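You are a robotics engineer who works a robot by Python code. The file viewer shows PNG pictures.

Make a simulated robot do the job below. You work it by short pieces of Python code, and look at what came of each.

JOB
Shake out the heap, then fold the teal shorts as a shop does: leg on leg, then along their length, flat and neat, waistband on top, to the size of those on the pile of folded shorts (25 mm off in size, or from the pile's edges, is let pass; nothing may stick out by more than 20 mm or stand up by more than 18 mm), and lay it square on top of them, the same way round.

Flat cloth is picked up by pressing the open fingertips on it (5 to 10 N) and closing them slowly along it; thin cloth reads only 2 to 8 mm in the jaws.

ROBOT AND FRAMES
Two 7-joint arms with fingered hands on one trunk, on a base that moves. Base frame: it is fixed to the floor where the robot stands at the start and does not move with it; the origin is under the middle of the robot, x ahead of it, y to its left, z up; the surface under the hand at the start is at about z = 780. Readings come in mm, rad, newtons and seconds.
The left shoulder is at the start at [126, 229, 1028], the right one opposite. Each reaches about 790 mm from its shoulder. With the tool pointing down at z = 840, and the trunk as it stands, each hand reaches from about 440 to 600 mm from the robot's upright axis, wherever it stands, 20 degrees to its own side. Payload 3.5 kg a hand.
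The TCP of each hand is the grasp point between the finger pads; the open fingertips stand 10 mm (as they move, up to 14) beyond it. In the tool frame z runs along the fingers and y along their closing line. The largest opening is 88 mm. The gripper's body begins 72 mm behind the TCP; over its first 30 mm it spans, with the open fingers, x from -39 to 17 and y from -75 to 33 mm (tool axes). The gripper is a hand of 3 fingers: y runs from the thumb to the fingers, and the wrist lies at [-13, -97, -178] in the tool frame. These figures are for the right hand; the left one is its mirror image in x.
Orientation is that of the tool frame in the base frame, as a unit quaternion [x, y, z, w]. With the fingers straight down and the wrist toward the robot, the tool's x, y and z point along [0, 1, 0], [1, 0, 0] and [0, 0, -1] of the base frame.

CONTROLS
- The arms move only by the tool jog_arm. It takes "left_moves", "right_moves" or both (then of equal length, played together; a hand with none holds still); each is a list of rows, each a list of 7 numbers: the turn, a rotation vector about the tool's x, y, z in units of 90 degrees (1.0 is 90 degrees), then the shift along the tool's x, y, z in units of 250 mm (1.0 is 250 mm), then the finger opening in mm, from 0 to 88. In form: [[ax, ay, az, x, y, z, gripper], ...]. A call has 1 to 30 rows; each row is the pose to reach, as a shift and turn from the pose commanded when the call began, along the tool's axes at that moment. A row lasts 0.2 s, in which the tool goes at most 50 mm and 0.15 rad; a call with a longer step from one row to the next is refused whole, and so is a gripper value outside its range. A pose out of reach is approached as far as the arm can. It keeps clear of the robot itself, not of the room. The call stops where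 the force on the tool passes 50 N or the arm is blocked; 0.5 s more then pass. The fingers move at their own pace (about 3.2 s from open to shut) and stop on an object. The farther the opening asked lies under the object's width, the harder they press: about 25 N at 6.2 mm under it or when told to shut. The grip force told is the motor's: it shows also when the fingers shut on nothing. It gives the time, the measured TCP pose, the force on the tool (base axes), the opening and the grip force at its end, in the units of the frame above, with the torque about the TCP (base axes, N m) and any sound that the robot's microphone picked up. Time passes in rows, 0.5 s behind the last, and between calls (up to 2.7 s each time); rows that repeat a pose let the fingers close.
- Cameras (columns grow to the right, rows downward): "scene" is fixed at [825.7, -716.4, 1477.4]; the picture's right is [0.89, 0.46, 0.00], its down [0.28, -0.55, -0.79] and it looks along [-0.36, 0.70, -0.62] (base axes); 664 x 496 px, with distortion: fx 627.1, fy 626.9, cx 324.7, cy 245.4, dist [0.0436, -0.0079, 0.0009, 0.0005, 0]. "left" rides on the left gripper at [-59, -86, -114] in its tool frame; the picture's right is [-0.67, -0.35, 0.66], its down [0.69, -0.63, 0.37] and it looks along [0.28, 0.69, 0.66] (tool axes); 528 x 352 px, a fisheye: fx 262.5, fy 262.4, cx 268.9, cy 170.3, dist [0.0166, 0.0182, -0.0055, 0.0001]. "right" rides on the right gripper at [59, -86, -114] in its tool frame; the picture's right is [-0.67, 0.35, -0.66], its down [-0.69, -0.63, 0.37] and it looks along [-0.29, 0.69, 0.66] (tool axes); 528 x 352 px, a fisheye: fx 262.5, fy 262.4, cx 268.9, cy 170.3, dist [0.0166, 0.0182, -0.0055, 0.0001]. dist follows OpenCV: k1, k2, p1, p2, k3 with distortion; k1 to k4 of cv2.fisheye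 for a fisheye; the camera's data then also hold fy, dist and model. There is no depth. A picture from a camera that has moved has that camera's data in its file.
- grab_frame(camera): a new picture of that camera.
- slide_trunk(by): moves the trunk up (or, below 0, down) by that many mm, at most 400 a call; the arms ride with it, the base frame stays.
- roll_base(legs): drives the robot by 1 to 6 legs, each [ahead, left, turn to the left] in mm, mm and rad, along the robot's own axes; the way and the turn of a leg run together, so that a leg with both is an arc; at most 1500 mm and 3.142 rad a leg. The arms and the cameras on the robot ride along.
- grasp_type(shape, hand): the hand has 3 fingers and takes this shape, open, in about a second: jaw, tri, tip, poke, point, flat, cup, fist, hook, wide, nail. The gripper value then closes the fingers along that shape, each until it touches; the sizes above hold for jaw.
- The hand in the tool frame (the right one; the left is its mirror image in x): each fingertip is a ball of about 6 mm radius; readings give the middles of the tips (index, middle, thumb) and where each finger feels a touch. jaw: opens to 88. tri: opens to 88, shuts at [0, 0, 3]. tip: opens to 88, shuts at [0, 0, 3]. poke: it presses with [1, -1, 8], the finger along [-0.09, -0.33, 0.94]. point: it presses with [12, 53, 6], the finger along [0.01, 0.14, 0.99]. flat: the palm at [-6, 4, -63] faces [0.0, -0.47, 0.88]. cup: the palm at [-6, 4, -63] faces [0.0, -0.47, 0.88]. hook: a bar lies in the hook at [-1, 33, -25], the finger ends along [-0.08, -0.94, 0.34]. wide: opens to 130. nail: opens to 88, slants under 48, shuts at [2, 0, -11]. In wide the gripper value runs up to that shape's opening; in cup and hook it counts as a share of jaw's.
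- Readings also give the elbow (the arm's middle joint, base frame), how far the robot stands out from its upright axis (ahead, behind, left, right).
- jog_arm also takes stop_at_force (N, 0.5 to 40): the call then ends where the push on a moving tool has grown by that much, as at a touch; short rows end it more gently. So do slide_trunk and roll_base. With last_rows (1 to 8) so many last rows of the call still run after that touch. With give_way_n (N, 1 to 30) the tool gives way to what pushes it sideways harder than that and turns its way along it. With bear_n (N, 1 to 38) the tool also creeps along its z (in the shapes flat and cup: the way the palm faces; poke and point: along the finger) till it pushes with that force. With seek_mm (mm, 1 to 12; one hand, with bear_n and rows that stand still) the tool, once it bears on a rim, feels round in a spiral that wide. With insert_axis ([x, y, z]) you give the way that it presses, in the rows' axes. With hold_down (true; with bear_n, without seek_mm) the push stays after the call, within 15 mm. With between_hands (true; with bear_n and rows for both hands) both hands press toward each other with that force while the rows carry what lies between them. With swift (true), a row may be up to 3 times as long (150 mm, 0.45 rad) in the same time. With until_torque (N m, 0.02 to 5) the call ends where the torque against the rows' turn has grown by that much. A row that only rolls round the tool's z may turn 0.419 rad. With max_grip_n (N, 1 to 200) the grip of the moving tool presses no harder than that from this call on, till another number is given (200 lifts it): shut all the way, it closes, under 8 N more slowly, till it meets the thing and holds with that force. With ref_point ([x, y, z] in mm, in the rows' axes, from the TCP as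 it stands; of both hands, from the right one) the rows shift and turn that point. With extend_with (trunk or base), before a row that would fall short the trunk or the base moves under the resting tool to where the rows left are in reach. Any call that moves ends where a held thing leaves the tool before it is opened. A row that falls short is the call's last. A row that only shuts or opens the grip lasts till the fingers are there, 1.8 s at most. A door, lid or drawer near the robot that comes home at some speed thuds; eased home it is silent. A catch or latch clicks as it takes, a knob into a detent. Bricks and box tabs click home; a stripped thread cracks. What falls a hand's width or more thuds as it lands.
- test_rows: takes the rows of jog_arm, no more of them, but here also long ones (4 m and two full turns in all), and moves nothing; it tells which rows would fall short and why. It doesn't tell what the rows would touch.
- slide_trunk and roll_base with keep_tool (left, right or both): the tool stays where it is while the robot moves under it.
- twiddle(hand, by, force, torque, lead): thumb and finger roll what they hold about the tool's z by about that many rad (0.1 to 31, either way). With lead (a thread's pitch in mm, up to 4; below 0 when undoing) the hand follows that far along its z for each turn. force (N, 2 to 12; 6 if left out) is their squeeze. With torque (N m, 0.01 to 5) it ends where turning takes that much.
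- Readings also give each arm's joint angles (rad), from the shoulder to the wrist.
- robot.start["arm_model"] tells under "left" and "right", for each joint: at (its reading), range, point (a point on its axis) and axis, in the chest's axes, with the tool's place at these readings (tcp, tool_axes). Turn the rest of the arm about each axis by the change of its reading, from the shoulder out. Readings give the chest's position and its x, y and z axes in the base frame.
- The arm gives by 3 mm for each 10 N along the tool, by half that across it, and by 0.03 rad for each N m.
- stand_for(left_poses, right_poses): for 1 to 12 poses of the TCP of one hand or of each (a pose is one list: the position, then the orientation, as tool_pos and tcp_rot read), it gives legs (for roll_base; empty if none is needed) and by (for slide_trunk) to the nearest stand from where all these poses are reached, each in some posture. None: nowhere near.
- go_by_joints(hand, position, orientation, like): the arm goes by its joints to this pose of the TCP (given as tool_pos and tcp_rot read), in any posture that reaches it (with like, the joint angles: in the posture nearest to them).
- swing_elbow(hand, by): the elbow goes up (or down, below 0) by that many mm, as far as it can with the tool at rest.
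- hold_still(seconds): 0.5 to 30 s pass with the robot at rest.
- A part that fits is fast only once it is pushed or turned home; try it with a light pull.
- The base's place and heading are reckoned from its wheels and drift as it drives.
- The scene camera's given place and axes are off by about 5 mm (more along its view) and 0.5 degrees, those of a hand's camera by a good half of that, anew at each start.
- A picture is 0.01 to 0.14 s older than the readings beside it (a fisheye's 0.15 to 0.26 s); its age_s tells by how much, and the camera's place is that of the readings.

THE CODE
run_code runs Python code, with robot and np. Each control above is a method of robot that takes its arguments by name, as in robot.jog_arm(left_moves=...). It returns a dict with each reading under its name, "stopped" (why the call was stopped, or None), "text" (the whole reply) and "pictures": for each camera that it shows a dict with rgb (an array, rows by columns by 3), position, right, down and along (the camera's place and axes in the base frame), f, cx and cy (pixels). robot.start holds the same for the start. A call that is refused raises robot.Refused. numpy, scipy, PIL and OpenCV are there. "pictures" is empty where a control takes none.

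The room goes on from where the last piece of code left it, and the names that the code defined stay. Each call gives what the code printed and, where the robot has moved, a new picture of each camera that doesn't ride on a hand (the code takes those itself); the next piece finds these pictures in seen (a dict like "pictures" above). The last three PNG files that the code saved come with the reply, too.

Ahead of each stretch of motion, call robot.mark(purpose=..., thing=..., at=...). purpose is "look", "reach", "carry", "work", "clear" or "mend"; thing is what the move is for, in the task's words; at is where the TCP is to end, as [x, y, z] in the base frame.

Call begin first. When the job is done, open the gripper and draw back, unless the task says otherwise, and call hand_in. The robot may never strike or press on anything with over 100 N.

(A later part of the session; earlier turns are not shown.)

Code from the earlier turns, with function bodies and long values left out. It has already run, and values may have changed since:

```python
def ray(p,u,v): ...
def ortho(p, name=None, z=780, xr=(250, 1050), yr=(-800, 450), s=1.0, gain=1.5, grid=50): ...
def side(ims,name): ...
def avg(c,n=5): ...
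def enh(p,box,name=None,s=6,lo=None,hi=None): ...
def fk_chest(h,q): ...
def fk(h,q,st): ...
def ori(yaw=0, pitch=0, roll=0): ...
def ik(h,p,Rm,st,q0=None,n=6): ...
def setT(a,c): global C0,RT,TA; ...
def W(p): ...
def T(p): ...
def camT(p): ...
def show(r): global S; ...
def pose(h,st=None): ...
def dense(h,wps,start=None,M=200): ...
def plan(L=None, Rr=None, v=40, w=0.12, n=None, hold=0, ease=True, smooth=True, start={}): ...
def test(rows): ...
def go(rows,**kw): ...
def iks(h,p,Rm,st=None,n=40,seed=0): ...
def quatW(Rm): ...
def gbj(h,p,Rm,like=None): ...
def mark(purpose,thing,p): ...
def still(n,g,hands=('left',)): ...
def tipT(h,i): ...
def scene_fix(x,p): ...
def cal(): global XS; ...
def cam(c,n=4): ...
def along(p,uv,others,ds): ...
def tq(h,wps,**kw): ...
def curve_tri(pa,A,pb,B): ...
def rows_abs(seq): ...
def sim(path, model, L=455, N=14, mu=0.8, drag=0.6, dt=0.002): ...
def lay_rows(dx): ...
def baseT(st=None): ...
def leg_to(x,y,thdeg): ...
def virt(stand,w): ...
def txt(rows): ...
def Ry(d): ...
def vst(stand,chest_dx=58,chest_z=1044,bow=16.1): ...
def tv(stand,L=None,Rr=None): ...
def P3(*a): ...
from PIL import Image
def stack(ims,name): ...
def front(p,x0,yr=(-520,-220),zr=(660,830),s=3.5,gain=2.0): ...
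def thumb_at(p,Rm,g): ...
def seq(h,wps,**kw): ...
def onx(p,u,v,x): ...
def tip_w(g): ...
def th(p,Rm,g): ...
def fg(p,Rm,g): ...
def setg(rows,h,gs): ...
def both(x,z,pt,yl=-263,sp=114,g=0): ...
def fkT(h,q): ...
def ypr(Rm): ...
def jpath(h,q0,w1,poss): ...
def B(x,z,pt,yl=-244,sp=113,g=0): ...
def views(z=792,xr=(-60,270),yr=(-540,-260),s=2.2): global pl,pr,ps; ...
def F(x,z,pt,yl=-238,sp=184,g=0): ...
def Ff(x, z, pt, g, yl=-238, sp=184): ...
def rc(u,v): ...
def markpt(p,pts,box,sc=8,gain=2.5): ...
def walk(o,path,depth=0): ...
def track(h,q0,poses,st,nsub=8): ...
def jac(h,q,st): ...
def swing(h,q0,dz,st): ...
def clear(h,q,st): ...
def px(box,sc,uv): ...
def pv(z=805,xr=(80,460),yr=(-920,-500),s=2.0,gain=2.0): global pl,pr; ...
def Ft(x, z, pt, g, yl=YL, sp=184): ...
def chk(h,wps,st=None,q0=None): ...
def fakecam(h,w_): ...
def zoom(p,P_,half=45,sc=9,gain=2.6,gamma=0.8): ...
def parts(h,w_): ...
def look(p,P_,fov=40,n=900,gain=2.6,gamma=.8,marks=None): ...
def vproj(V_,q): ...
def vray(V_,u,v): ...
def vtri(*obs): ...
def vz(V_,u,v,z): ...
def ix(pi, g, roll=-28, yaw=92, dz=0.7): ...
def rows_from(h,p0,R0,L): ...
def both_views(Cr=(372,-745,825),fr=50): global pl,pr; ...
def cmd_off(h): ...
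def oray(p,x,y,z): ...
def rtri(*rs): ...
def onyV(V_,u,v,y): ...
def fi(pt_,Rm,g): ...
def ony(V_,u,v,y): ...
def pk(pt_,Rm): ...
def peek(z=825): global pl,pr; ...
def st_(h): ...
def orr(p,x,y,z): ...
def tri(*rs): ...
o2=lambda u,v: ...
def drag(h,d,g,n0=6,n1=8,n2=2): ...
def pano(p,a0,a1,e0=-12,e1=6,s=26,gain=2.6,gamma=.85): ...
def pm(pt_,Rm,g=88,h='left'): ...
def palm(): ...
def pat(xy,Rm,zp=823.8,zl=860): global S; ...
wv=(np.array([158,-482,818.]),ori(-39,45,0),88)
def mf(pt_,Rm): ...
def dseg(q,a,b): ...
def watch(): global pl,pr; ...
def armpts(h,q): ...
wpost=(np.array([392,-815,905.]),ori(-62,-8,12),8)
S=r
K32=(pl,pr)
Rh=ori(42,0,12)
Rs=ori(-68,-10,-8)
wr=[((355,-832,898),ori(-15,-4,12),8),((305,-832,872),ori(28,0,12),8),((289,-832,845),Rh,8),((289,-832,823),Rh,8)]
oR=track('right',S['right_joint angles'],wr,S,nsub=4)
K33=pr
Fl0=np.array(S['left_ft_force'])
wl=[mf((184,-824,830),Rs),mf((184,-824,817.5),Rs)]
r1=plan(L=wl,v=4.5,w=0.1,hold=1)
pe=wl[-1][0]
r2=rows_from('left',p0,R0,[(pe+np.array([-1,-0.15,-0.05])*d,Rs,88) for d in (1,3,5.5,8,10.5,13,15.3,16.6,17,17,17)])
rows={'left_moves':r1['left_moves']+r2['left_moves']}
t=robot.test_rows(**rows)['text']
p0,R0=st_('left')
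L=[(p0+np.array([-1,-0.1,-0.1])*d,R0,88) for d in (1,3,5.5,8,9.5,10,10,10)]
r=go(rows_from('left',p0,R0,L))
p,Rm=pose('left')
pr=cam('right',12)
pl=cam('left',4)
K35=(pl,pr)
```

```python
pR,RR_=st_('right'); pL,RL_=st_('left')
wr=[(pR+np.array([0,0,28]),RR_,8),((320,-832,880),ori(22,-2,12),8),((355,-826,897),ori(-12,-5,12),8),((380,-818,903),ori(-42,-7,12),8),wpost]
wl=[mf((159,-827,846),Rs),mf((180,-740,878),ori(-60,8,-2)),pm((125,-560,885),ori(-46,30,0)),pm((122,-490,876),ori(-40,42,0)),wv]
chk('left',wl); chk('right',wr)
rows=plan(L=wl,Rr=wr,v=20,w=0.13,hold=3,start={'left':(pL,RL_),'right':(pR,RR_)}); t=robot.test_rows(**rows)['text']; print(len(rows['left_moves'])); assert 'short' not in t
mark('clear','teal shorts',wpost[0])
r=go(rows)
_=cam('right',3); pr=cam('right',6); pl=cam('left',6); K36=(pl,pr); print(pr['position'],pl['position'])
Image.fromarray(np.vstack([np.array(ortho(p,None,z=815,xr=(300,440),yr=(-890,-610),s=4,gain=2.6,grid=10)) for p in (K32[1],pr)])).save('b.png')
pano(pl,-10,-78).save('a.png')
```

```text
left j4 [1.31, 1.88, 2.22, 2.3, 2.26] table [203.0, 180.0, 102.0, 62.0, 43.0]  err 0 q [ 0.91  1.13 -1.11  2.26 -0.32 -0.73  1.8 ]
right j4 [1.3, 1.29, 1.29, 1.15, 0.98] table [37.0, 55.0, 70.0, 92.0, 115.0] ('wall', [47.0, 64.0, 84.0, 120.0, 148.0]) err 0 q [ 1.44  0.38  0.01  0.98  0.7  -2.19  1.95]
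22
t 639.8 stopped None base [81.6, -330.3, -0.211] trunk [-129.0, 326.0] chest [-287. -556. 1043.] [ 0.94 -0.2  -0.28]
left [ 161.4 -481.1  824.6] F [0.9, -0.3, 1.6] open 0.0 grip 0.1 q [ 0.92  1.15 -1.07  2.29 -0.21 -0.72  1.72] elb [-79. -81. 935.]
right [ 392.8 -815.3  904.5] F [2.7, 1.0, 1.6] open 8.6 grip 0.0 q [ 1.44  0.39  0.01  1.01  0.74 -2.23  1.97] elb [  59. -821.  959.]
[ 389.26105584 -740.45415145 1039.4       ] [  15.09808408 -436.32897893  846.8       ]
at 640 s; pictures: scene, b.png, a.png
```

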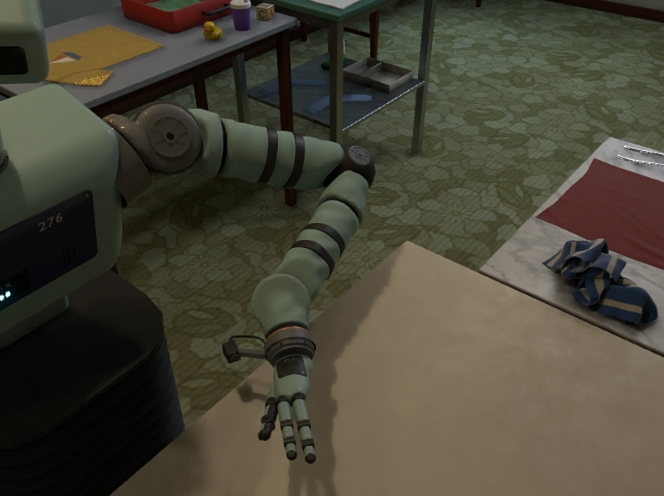

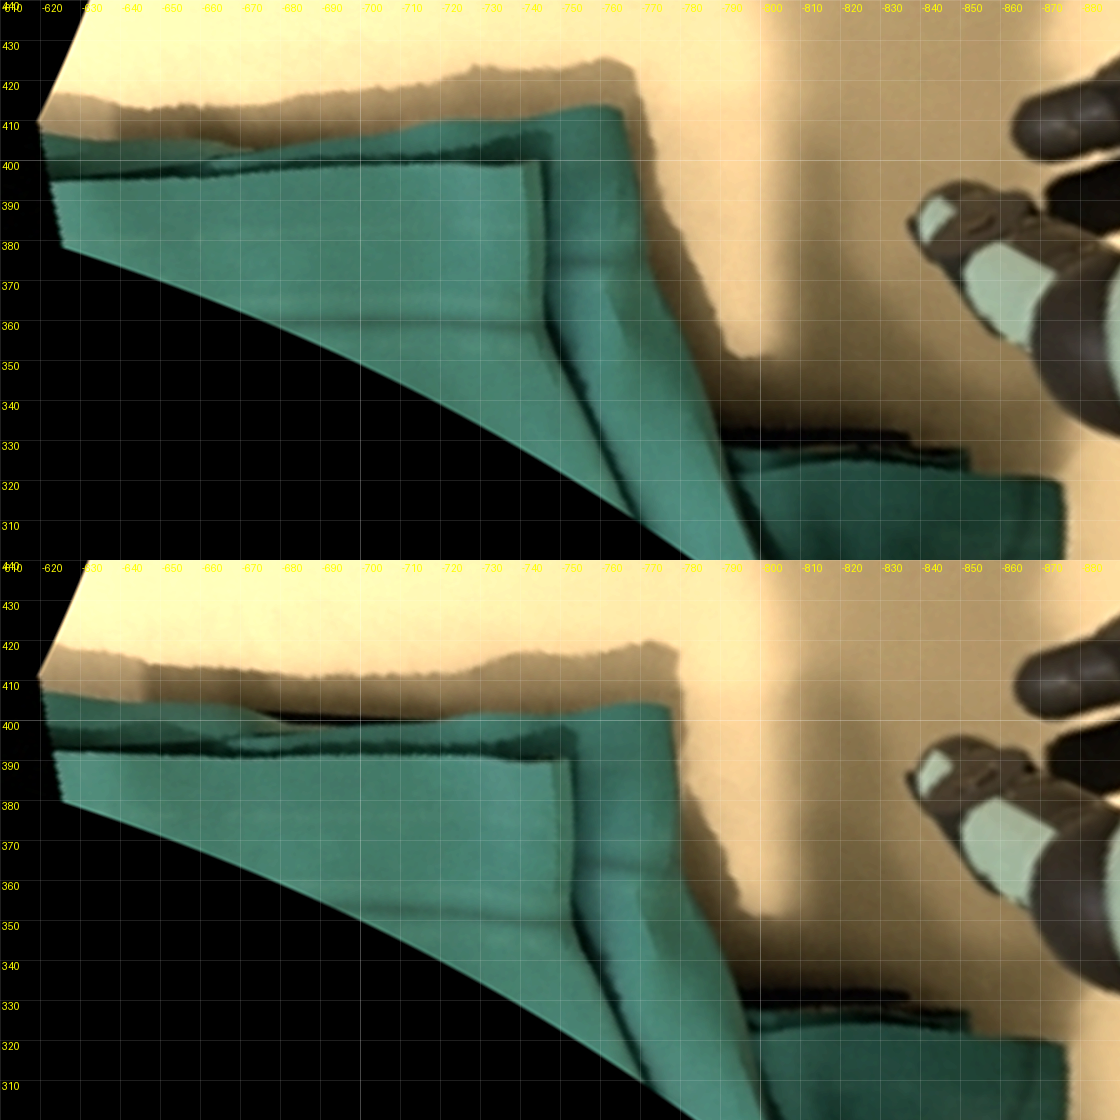

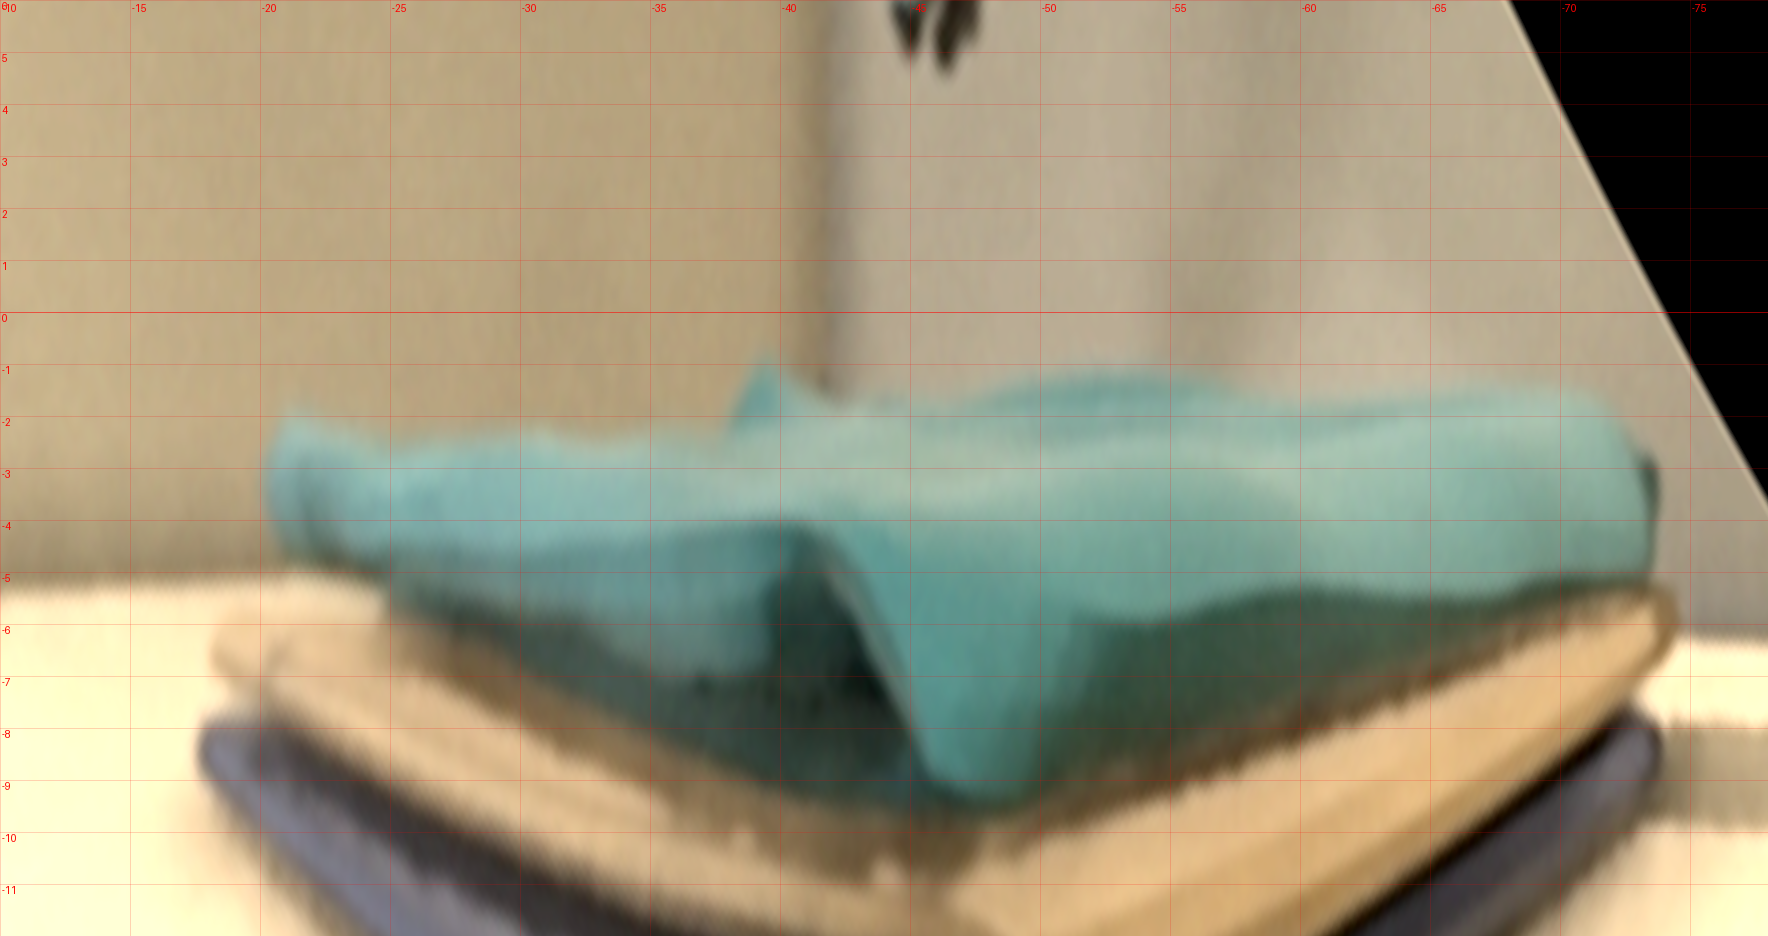

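```python
Rw=ori(-32,-8,5)
wl=[pm((150,-470,900),ori(-37,32,0)),mf((330,-570,885),ori(-34,8,3)),mf((366,-597,850),Rw),mf((367,-599,836),Rw)]
chk('left',wl+[mf((367,-599,819),Rw),mf((364,-581,819),Rw)]); w_=mf((367,-599,823),Rw); print(parts('left',w_)['cam'],[(w_[0]+w_[1]@np.array(v)).round() for v in ([-10,80.5,-20.5],[-34,47,-39])])
rows=plan(L=wl,v=20,w=0.12,hold=3); t=robot.test_rows(**rows)['text']; print(len(rows['left_moves'])); assert 'short' not in t
mark('reach','folded end of the teal shorts waistband',wl[-1][0])
r=go(rows)
_=cam('left',3); pl=cam('left',6); K37=pl; print(pl['position'])
ortho(pl,'c.png',z=823,xr=(200,440),yr=(-800,-520),s=3.5,gain=2.4,grid=10)
p,Rm=pose('left'); print([(p+Rm@np.array(q)).round(1) for q in r['left_fingertips']])
```

```text
left j4 [2.31, 1.81, 1.36, 1.35, 1.34, 1.4] table [112.0, 187.0, 204.0, 190.0, 173.0, 173.0]  err 0 q [ 1.82  0.66 -1.51  1.4   1.6  -1.16  1.  ]
[190.0, -581.0, 938.0] [array([ 350., -611.,  827.]), array([ 310., -617.,  848.])]
15
t 643.5 stopped None base [81.6, -330.3, -0.211] trunk [-129.0, 326.0] chest [-287. -557. 1043.] [ 0.94 -0.2  -0.28]
left [ 286.6 -558.5  832.5] F [-0.7, 1.0, 1.3] open 0.0 grip 0.1 q [ 1.84  0.63 -1.46  1.37  1.62 -1.23  1.02] elb [  70. -282. 1068.]
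right [ 393.1 -816.   904.2] F [4.8, 1.1, 2.4] open 8.6 grip 0.0 q [ 1.44  0.39  0.01  1.01  0.74 -2.24  1.97] elb [  58. -821.  958.]
[ 190.99006574 -581.27907651  950.8       ]
[array([ 352.2, -609.7,  841.3]), array([ 368.4, -599. ,  837.2]), array([ 312.3, -617.3,  862.6])]
at 644 s; pictures: scene, c.png
```

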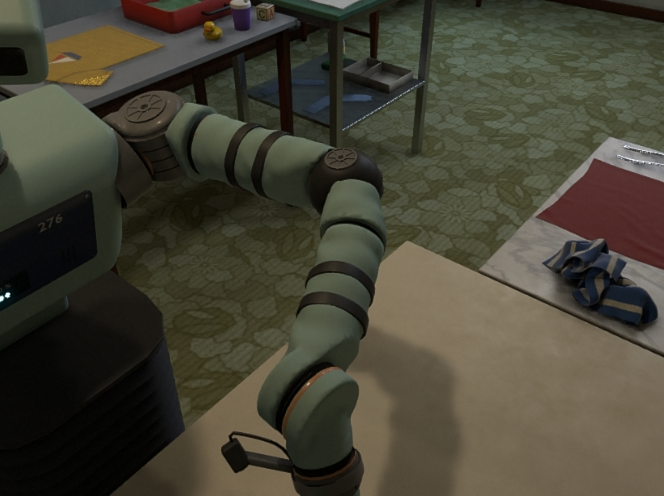

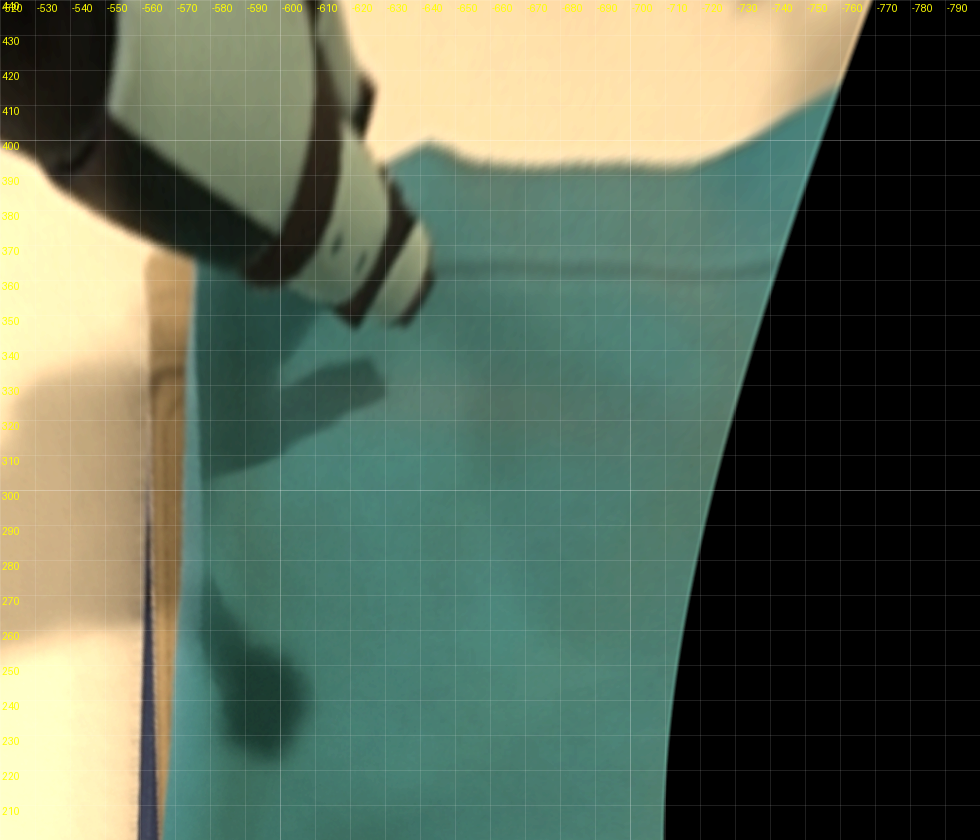

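```python
Fl0=np.array(S['left_ft_force'])
wl=[mf((366,-599,828),Rw),mf((366,-599,818.5),Rw)]
r1=plan(L=wl,v=4.5,w=0.1,hold=1); p0,R0=pose('left'); pe=wl[-1][0]
r2=rows_from('left',p0,R0,[(pe+np.array([-0.2,1,0])*d,Rw,88) for d in (1,3,5.5,8,10.5,13,15.5,17.5,18.6,19,19,19)])
rows={'left_moves':r1['left_moves']+r2['left_moves']}; t=robot.test_rows(**rows)['text']; assert 'short' not in t
mark('work','waistband of the teal shorts (draw square with the pile)',pe+np.array([-3.8,19,0]))
r=go(rows); p,Rm=pose('left'); print(np.array(r['left_ft_force'])-Fl0,[(p+Rm@np.array(q)).round(1) for q in r['left_fingertips']])
pr=cam('right',6); pl=cam('left',6); K38=(pl,pr)
Image.fromarray(np.vstack([np.array(ortho(p,None,z=815,xr=(300,440),yr=(-890,-610),s=4,gain=2.6,grid=10)) for p in (K36[1],pr)])).save('b.png')
ortho(pl,'c.png',z=823,xr=(200,440),yr=(-800,-520),s=3.5,gain=2.4,grid=10)
```

```text
t 647.6 stopped None base [81.6, -330.3, -0.211] trunk [-129.0, 326.0] chest [-287. -558. 1043.] [ 0.94 -0.2  -0.28]
left [ 280.9 -540.8  816. ] F [0.4, -1.6, 5.9] open 0.0 grip 0.0 q [ 1.79  0.68 -1.47  1.45  1.56 -1.19  1.02] elb [  67. -261. 1059.]
right [ 392.7 -816.4  904.4] F [2.7, 0.7, 0.9] open 8.6 grip 0.0 q [ 1.44  0.39  0.01  1.01  0.74 -2.24  1.97] elb [  59. -821.  958.]
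[ 1.1 -2.6  4.6] [array([ 346. , -592.5,  825.6]), array([ 361.9, -582.4,  822.3]), array([ 305.8, -599.6,  846.7])]
at 648 s; pictures: scene, b.png, c.png
```

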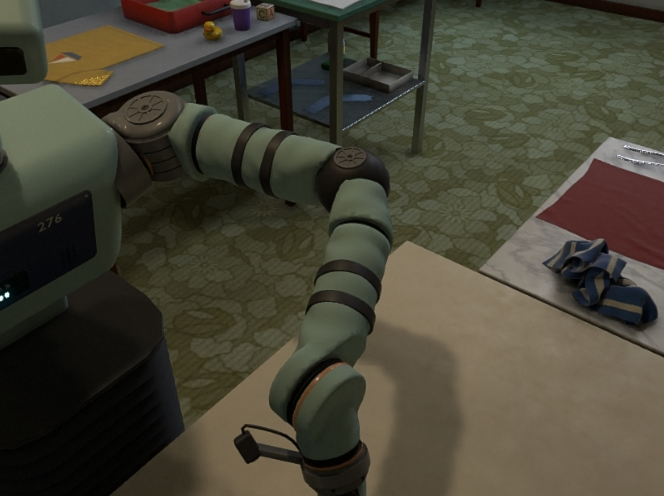

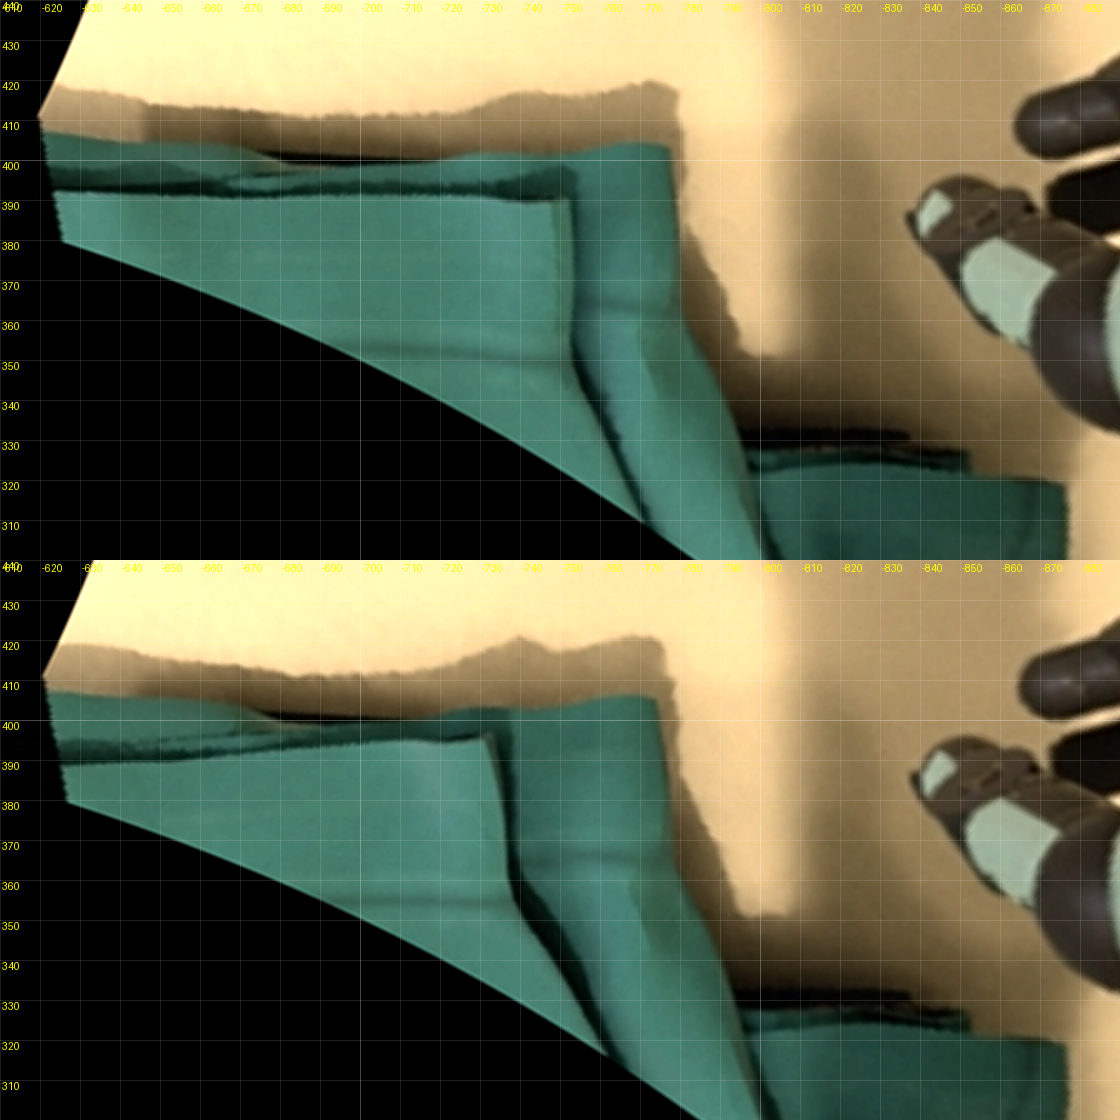

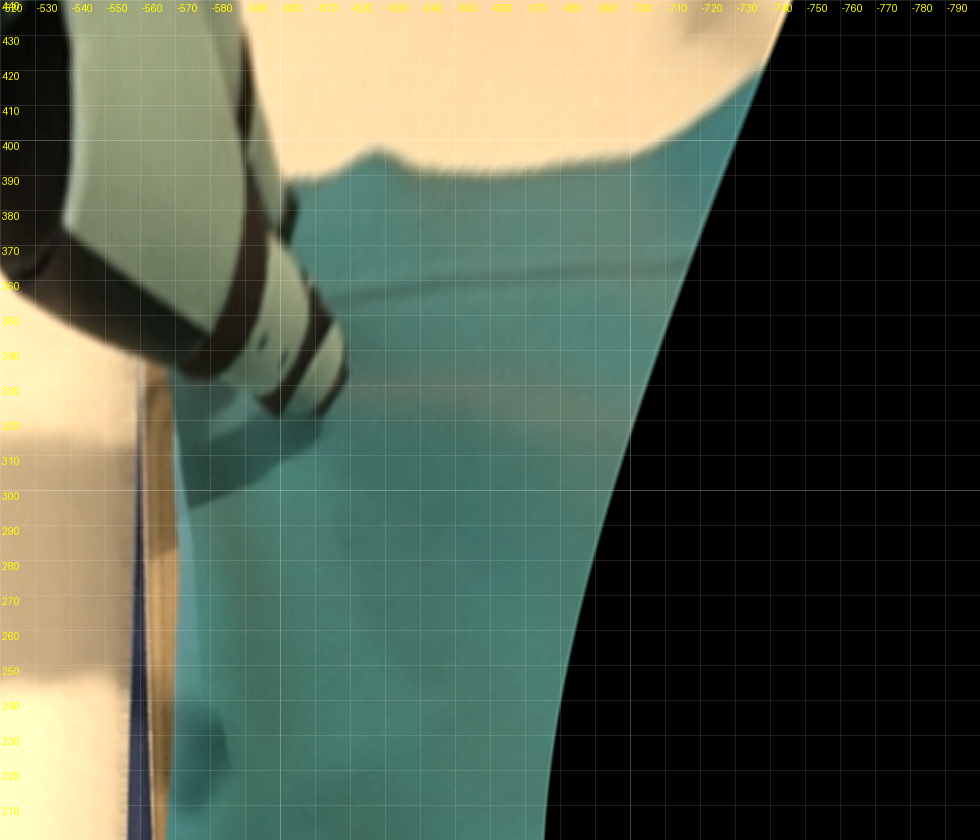

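```python
import time
for h in ['left','right']:
    print(h, pose(h))
```

```text
{'stopped': None, 'text': "time: 647.6\nleft_tool_pos: [696.3, -446.7, 816.0]\nleft_tcp_rot: [0.918, 0.389, 0.015, -0.076]\nleft_ft_force: [0.4, -1.6, 5.9]\nleft_mean force: [0.4, -1.59, 6.14]\nleft_ft_torque: [-0.44, -0.2, -0.37]\nleft_opening: 0.0\nleft_gripper_force: 0.0\nleft_shape: flat\nleft_fingertips: [[-8.1, 80.6, -20.9], [8.7, 89.2, -17.2], [-33.6, 47.7, -40.2]]\nleft_joint angles: [1.792, 0.682, -1.468, 1.447, 1.564, -1.189, 1.021]\nleft_elbow: [546.0, -128.0, 1059.0]\nright_tool_pos: [747.8, -739.6, 904.4]\nright_tcp_rot: [0.982, 0.144, 0.091, -0.085]\nright_ft_force: [2.7, 0.7, 0.9]\nright_mean force: [2.88, 0.66, 1.15]\nright_ft_torque: [-0.19, 0.37, -0.08]\nright_opening: 8.6\nright_gripper_force: 0.0\nright_shape: jaw\nright_fingertips: [[5.0, 10.3, 3.6], [-9.0, 10.7, 2.9], [0.5, -10.9, 3.0]]\nright_joint angles: [1.438, 0.387, 0.009, 1.009, 0.738, -2.236, 1.974]\nright_elbow: [421.0, -674.0, 958.0]\nleft joints allow a turn about the tool's z of: [1.222, -1.745]\ntrunk travel left (down, up): [-129.0, 326.0]\nrobot x, y, heading: [81.6, -330.3, -0.211]\nstands out: [760.0, 260.0, 360.0, 330.0]\nchest position: [137.2, -344.1, 1043.1]\nchest axes: [[0.9392, -0.1998, -0.2794], [0.2083, 0.9781, 0.0008], [0.2731, -0.0589, 0.9602]]", 'time': 647.6, 'left_tool_pos': [696.3, -446.7, 816.0], 'left_tcp_rot': [0.918, 0.389, 0.015, -0.076], 'left_ft_force': [0.4, -1.6, 5.9], 'left_mean force': [0.4, -1.59, 6.14], 'left_ft_torque': [-0.44, -0.2, -0.37], 'left_opening': 0.0, 'left_gripper_force': 0.0, 'left_shape': 'flat', 'left_fingertips': [[-8.1, 80.6, -20.9], [8.7, 89.2, -17.2], [-33.6, 47.7, -40.2]], 'left_joint angles': [1.792, 0.682, -1.468, 1.447, 1.564, -1.189, 1.021], 'left_elbow':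 [546.0, -128.0, 1059.0], 'right_tool_pos': [747.8, -739.6, 904.4], 'right_tcp_rot': [0.982, 0.144, 0.091, -0.085], 'right_ft_force': [2.7, 0.7, 0.9], 'right_mean force': [2.88, 0.66, 1.15], 'right_ft_torque': [-0.19, 0.37, -0.08], 'right_opening': 8.6, 'right_gripper_force': 0.0, 'right_shape': 'jaw', 'right_fingertips': [[5.0, 10.3, 3.6], [-9.0, 10.7, 2.9], [0.5, -10.9, 3.0]], 'right_joint angles': [1.438, 0.387, 0.009, 1.009, 0.738, -2.236, 1.974], 'right_elbow': [421.0, -674.0, 958.0], "left joints allow a turn about the tool's z of": [1.222, -1.745], 'trunk travel left (down, up)': [-129.0, 326.0], 'robot x, y, heading': [81.6, -330.3, -0.211], 'stands out': [760.0, 260.0, 360.0, 330.0], 'chest position': [137.2, -344.1, 1043.1], 'chest axes': [[0.9392, -0.1998, -0.2794], [0.2083, 0.9781, 0.0008], [0.2731, -0.0589, 0.9602]], 'pictures': {}} 'dict' object has no attribute '__name__'
{'left': 88.0, 'right': 8.0} 'dict' object has no attribute '__name__'
left (array([ 280.90926551, -540.83173405,  816.        ]), array([[ 0.53221297,  0.84429452, -0.06257892],
       [ 0.84216311, -0.5204023 ,  0.14121876],
       [ 0.08666401, -0.12786012, -0.98799855]]))
right (array([ 392.66237928, -816.4290881 ,  904.4       ]), array([[ 0.86506168,  0.48939697,  0.11026738],
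       [ 0.45871901, -0.86064366,  0.22106416],
       [ 0.20308905, -0.14065239, -0.96900554]]))
at 648 s; pictures: none, as the robot has not moved
```

```python
pr=cam('right'); pl=cam('left')
from PIL import Image
Image.fromarray(np.clip(pr['rgb'].astype(float)*1.6,0,255).astype('uint8')).resize((1056,704),Image.LANCZOS).save('a_r.png')
Image.fromarray(np.clip(pl['rgb'].astype(float)*1.6,0,255).astype('uint8')).resize((1056,704),Image.LANCZOS).save('a_l.png')
ortho(pr,'a_o.png',z=815,xr=(80,460),yr=(-920,-500),s=2.2,gain=2.0)
```

```text
at 648 s; pictures: a_r.png, a_l.png, a_o.png
```

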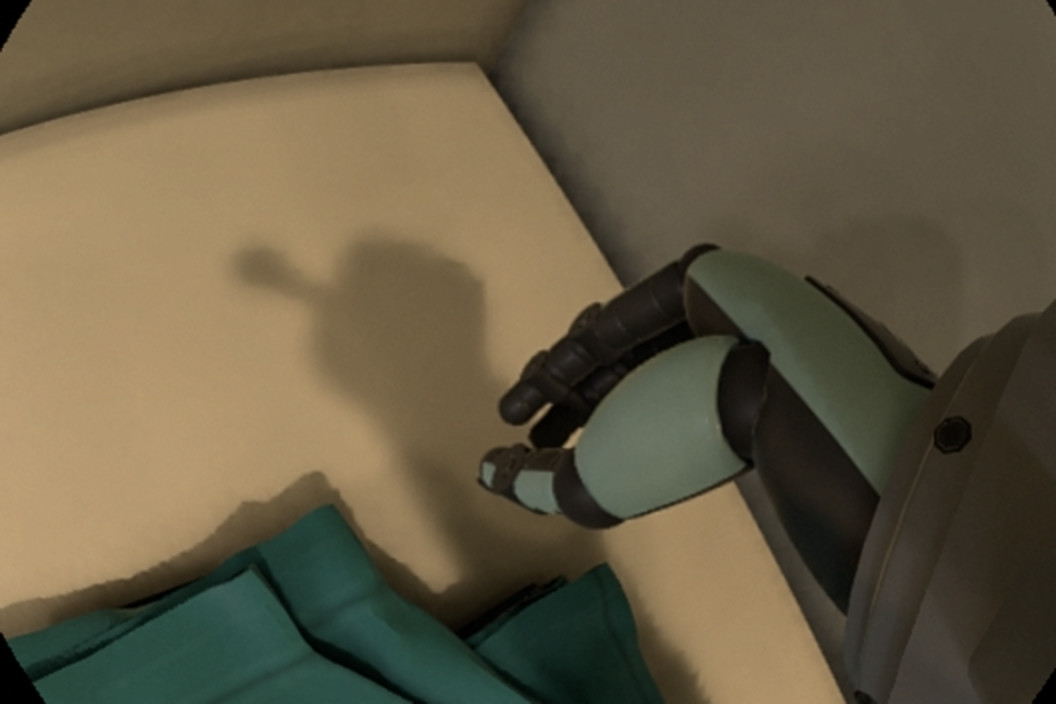

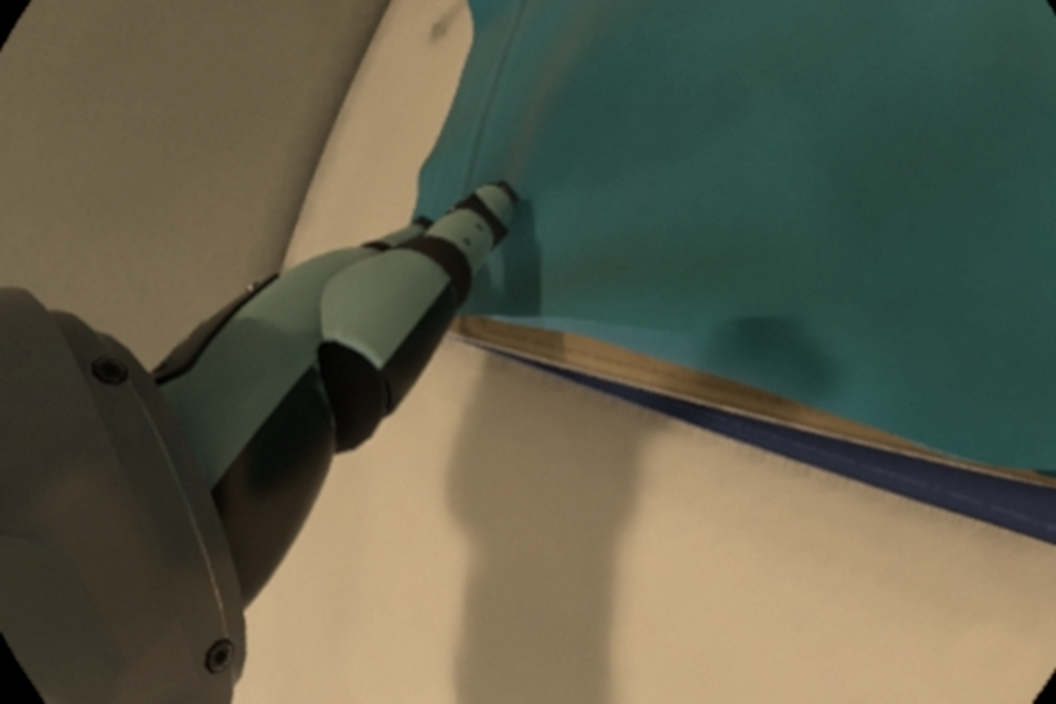

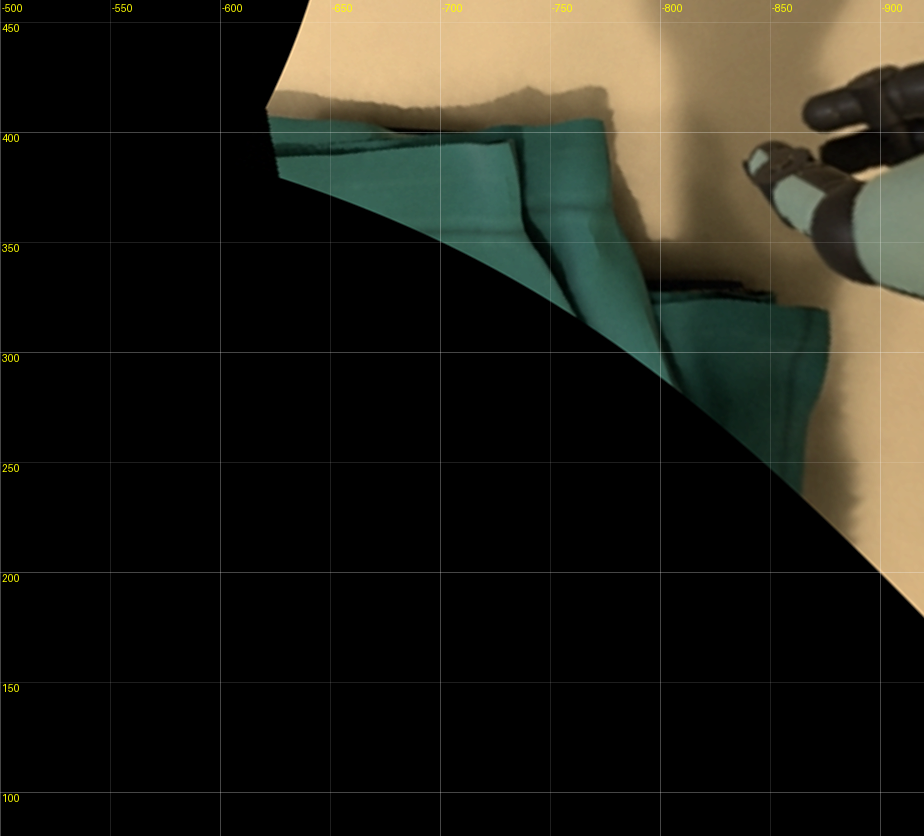

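```python
print(pr['position'].round(),pl['position'].round())
I,V1=look(pr,(395,-700,815),fov=60,n=1000); I.save('a.png')
I,V2=look(pl,(380,-600,815),fov=50,n=1000); I.save('b.png')
ortho(pl,'c.png',z=815,xr=(150,460),yr=(-760,-500),s=3,gain=2.0)
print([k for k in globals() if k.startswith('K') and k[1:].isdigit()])
```

```text
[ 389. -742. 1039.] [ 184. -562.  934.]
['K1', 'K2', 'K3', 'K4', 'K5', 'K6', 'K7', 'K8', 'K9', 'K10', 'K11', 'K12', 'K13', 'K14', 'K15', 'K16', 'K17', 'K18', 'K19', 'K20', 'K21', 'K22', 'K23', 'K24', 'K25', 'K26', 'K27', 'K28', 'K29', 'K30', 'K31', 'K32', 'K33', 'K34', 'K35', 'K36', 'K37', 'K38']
at 648 s; pictures: a.png, b.png, c.png
```

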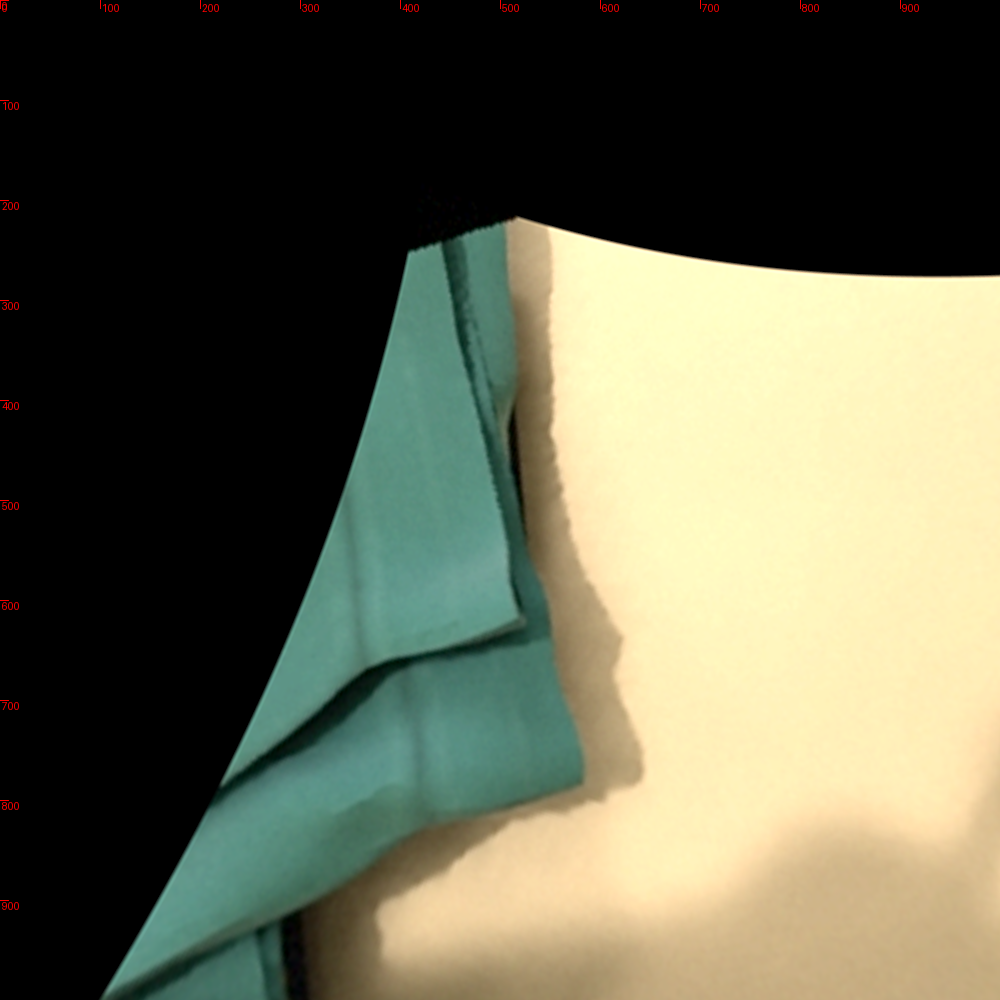

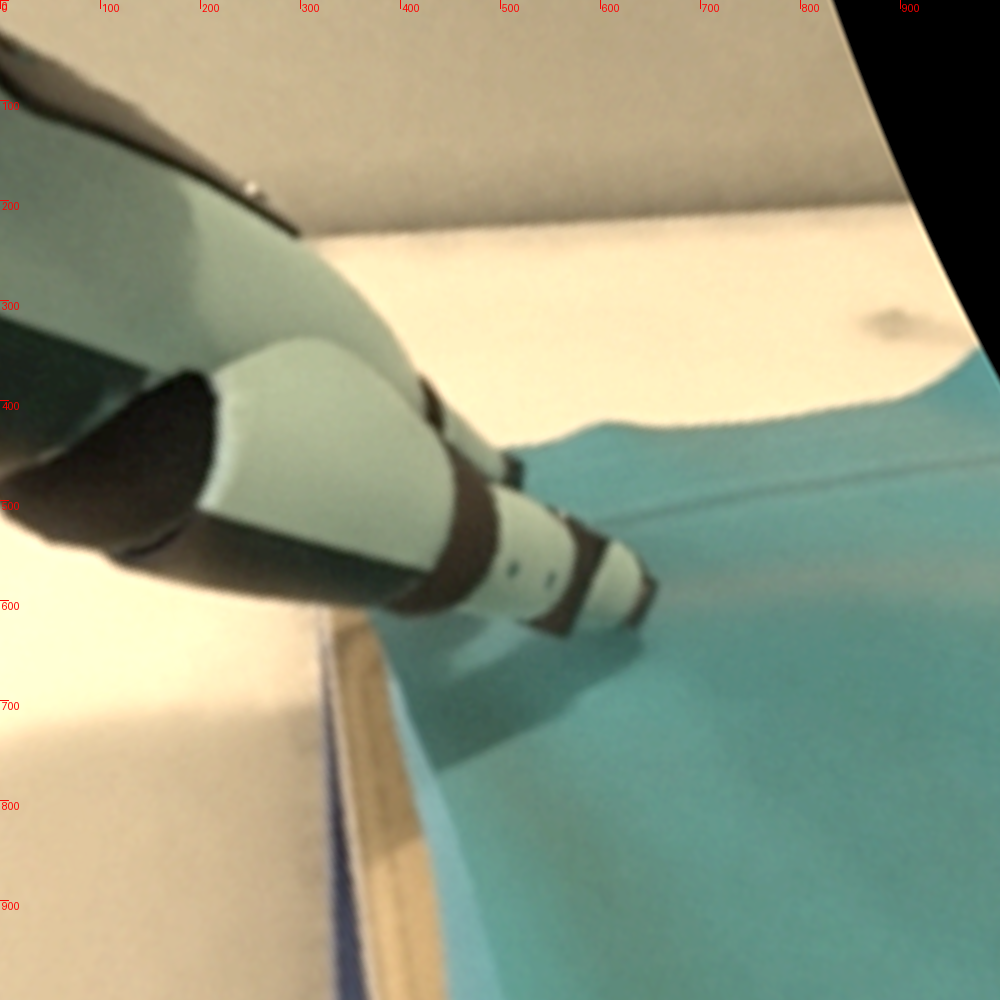

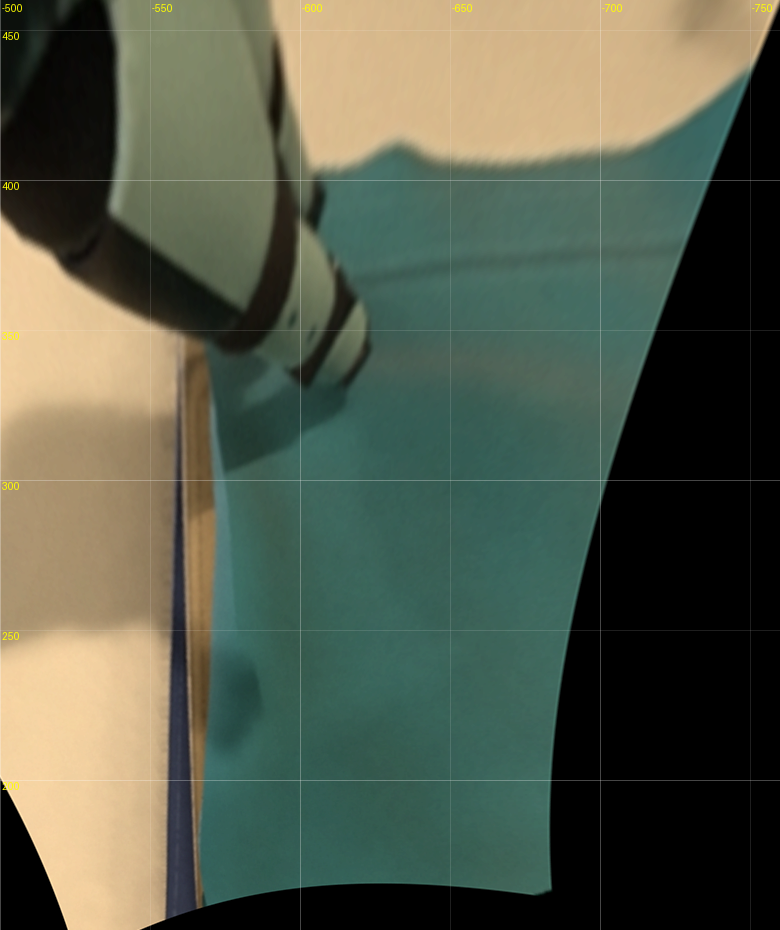

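```python
A=[np.array(ortho(p,None,z=820,xr=(260,440),yr=(-840,-610),s=3.6,gain=2.2,grid=20)) for p in (K36[1],pr)]
Image.fromarray(np.hstack(A)).save('a.png')
ortho(K32[0],'b.png',z=822,xr=(80,460),yr=(-920,-500),s=2.2,gain=2.0)
```

```text
at 648 s; pictures: a.png, b.png
```

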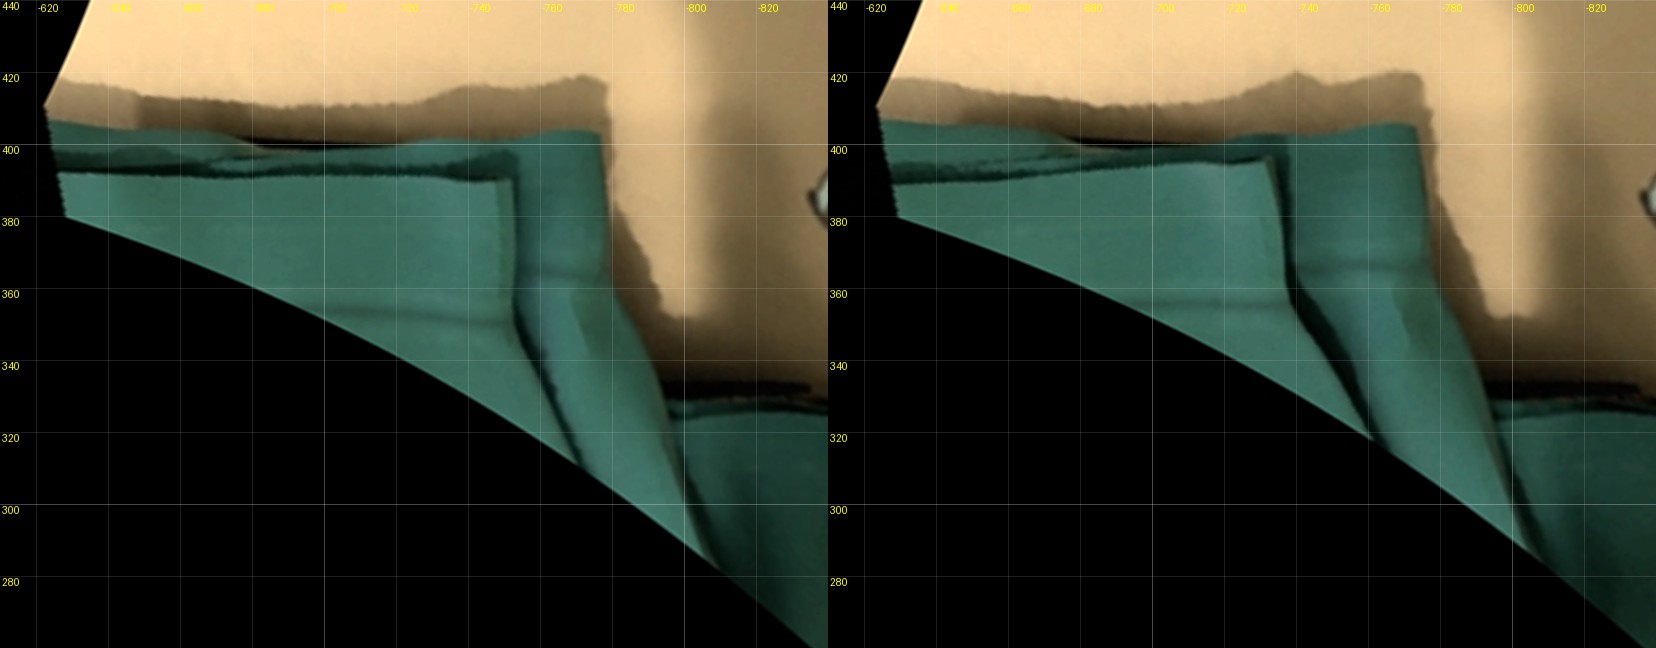

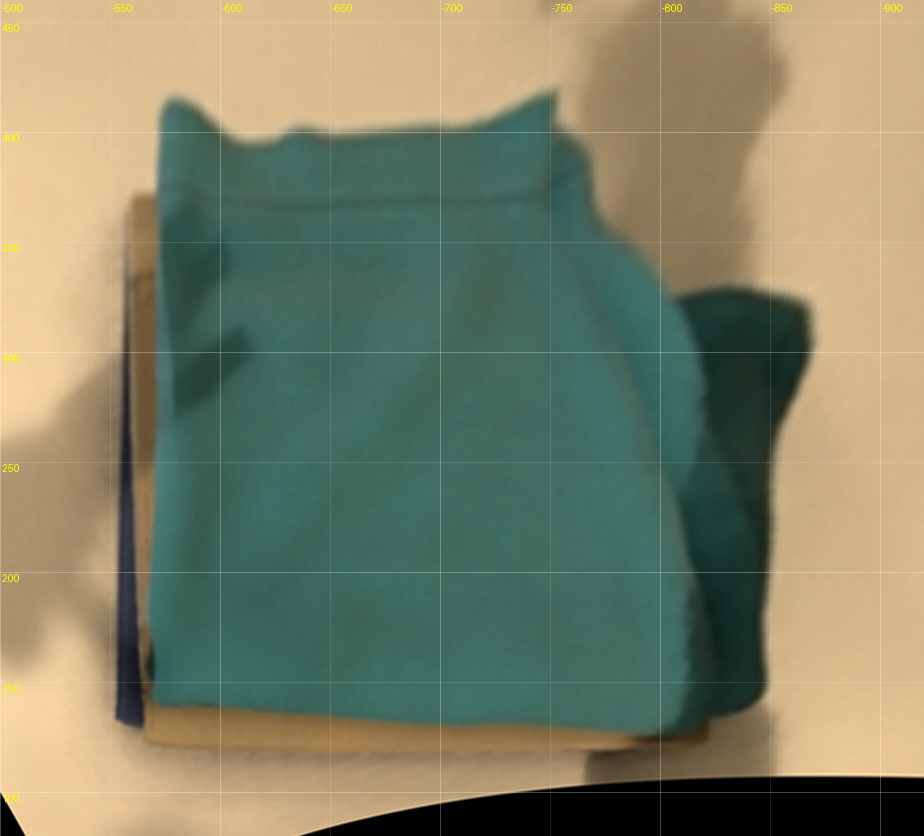

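```python
A=[np.array(ortho(p,None,z=818,xr=(90,430),yr=(-900,-700),s=2.8,gain=2.6,grid=20)) for p in (K35[1],K35[0],K32[0])]
Image.fromarray(np.hstack(A)).save('a.png')
Image.fromarray(np.clip(np.hstack([K35[0]['rgb'],K35[1]['rgb']])*2.2,0,255).astype('uint8')).resize((1848,616),Image.BICUBIC).save('b.png')
for k in range(1,30):
    K=globals()['K%d'%k]
    if isinstance(K,dict) and 'position' in K: print(k,np.round(K['position']))
    elif isinstance(K,(tuple,list)): print(k,[np.round(q['position']) for q in K])
```

```text
12 [array([ 235., -600.,  892.]), array([ 236., -747.,  993.])]
13 [array([ 114., -540.,  977.]), array([ 114., -851.,  980.])]
14 [array([ 114., -536.,  950.]), array([ 111., -850.,  955.])]
15 [array([ 104., -536.,  943.]), array([  95., -850.,  956.])]
16 [array([ 103., -536.,  943.]), array([  88., -849.,  952.])]
17 [array([  70., -545., 1083.]), array([ 106., -843.,  988.])]
18 [  10. -438.  838.]
19 [array([ 159., -520.,  868.]), array([ 165., -759., 1058.])]
20 [array([  11., -437.,  841.]), array([ 236., -746.,  992.])]
21 [array([  11., -437.,  841.]), array([ 250., -738.,  994.])]
22 [ 389. -741. 1040.]
23 [array([  51., -684.,  931.]), array([ 389., -742., 1040.])]
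24 [array([  62., -651.,  939.]), array([ 389., -742., 1040.])]
25 [array([  69., -698.,  978.]), array([ 199., -864.,  950.])]
26 [ 199. -865.  950.]
27 [array([  44., -703.,  953.]), array([ 199., -865.,  950.])]
28 [array([  44., -703.,  953.]), array([ 209., -864.,  950.])]
29 [array([  61., -642.,  949.]), array([ 393., -740., 1039.])]
at 648 s; pictures: a.png, b.png
```

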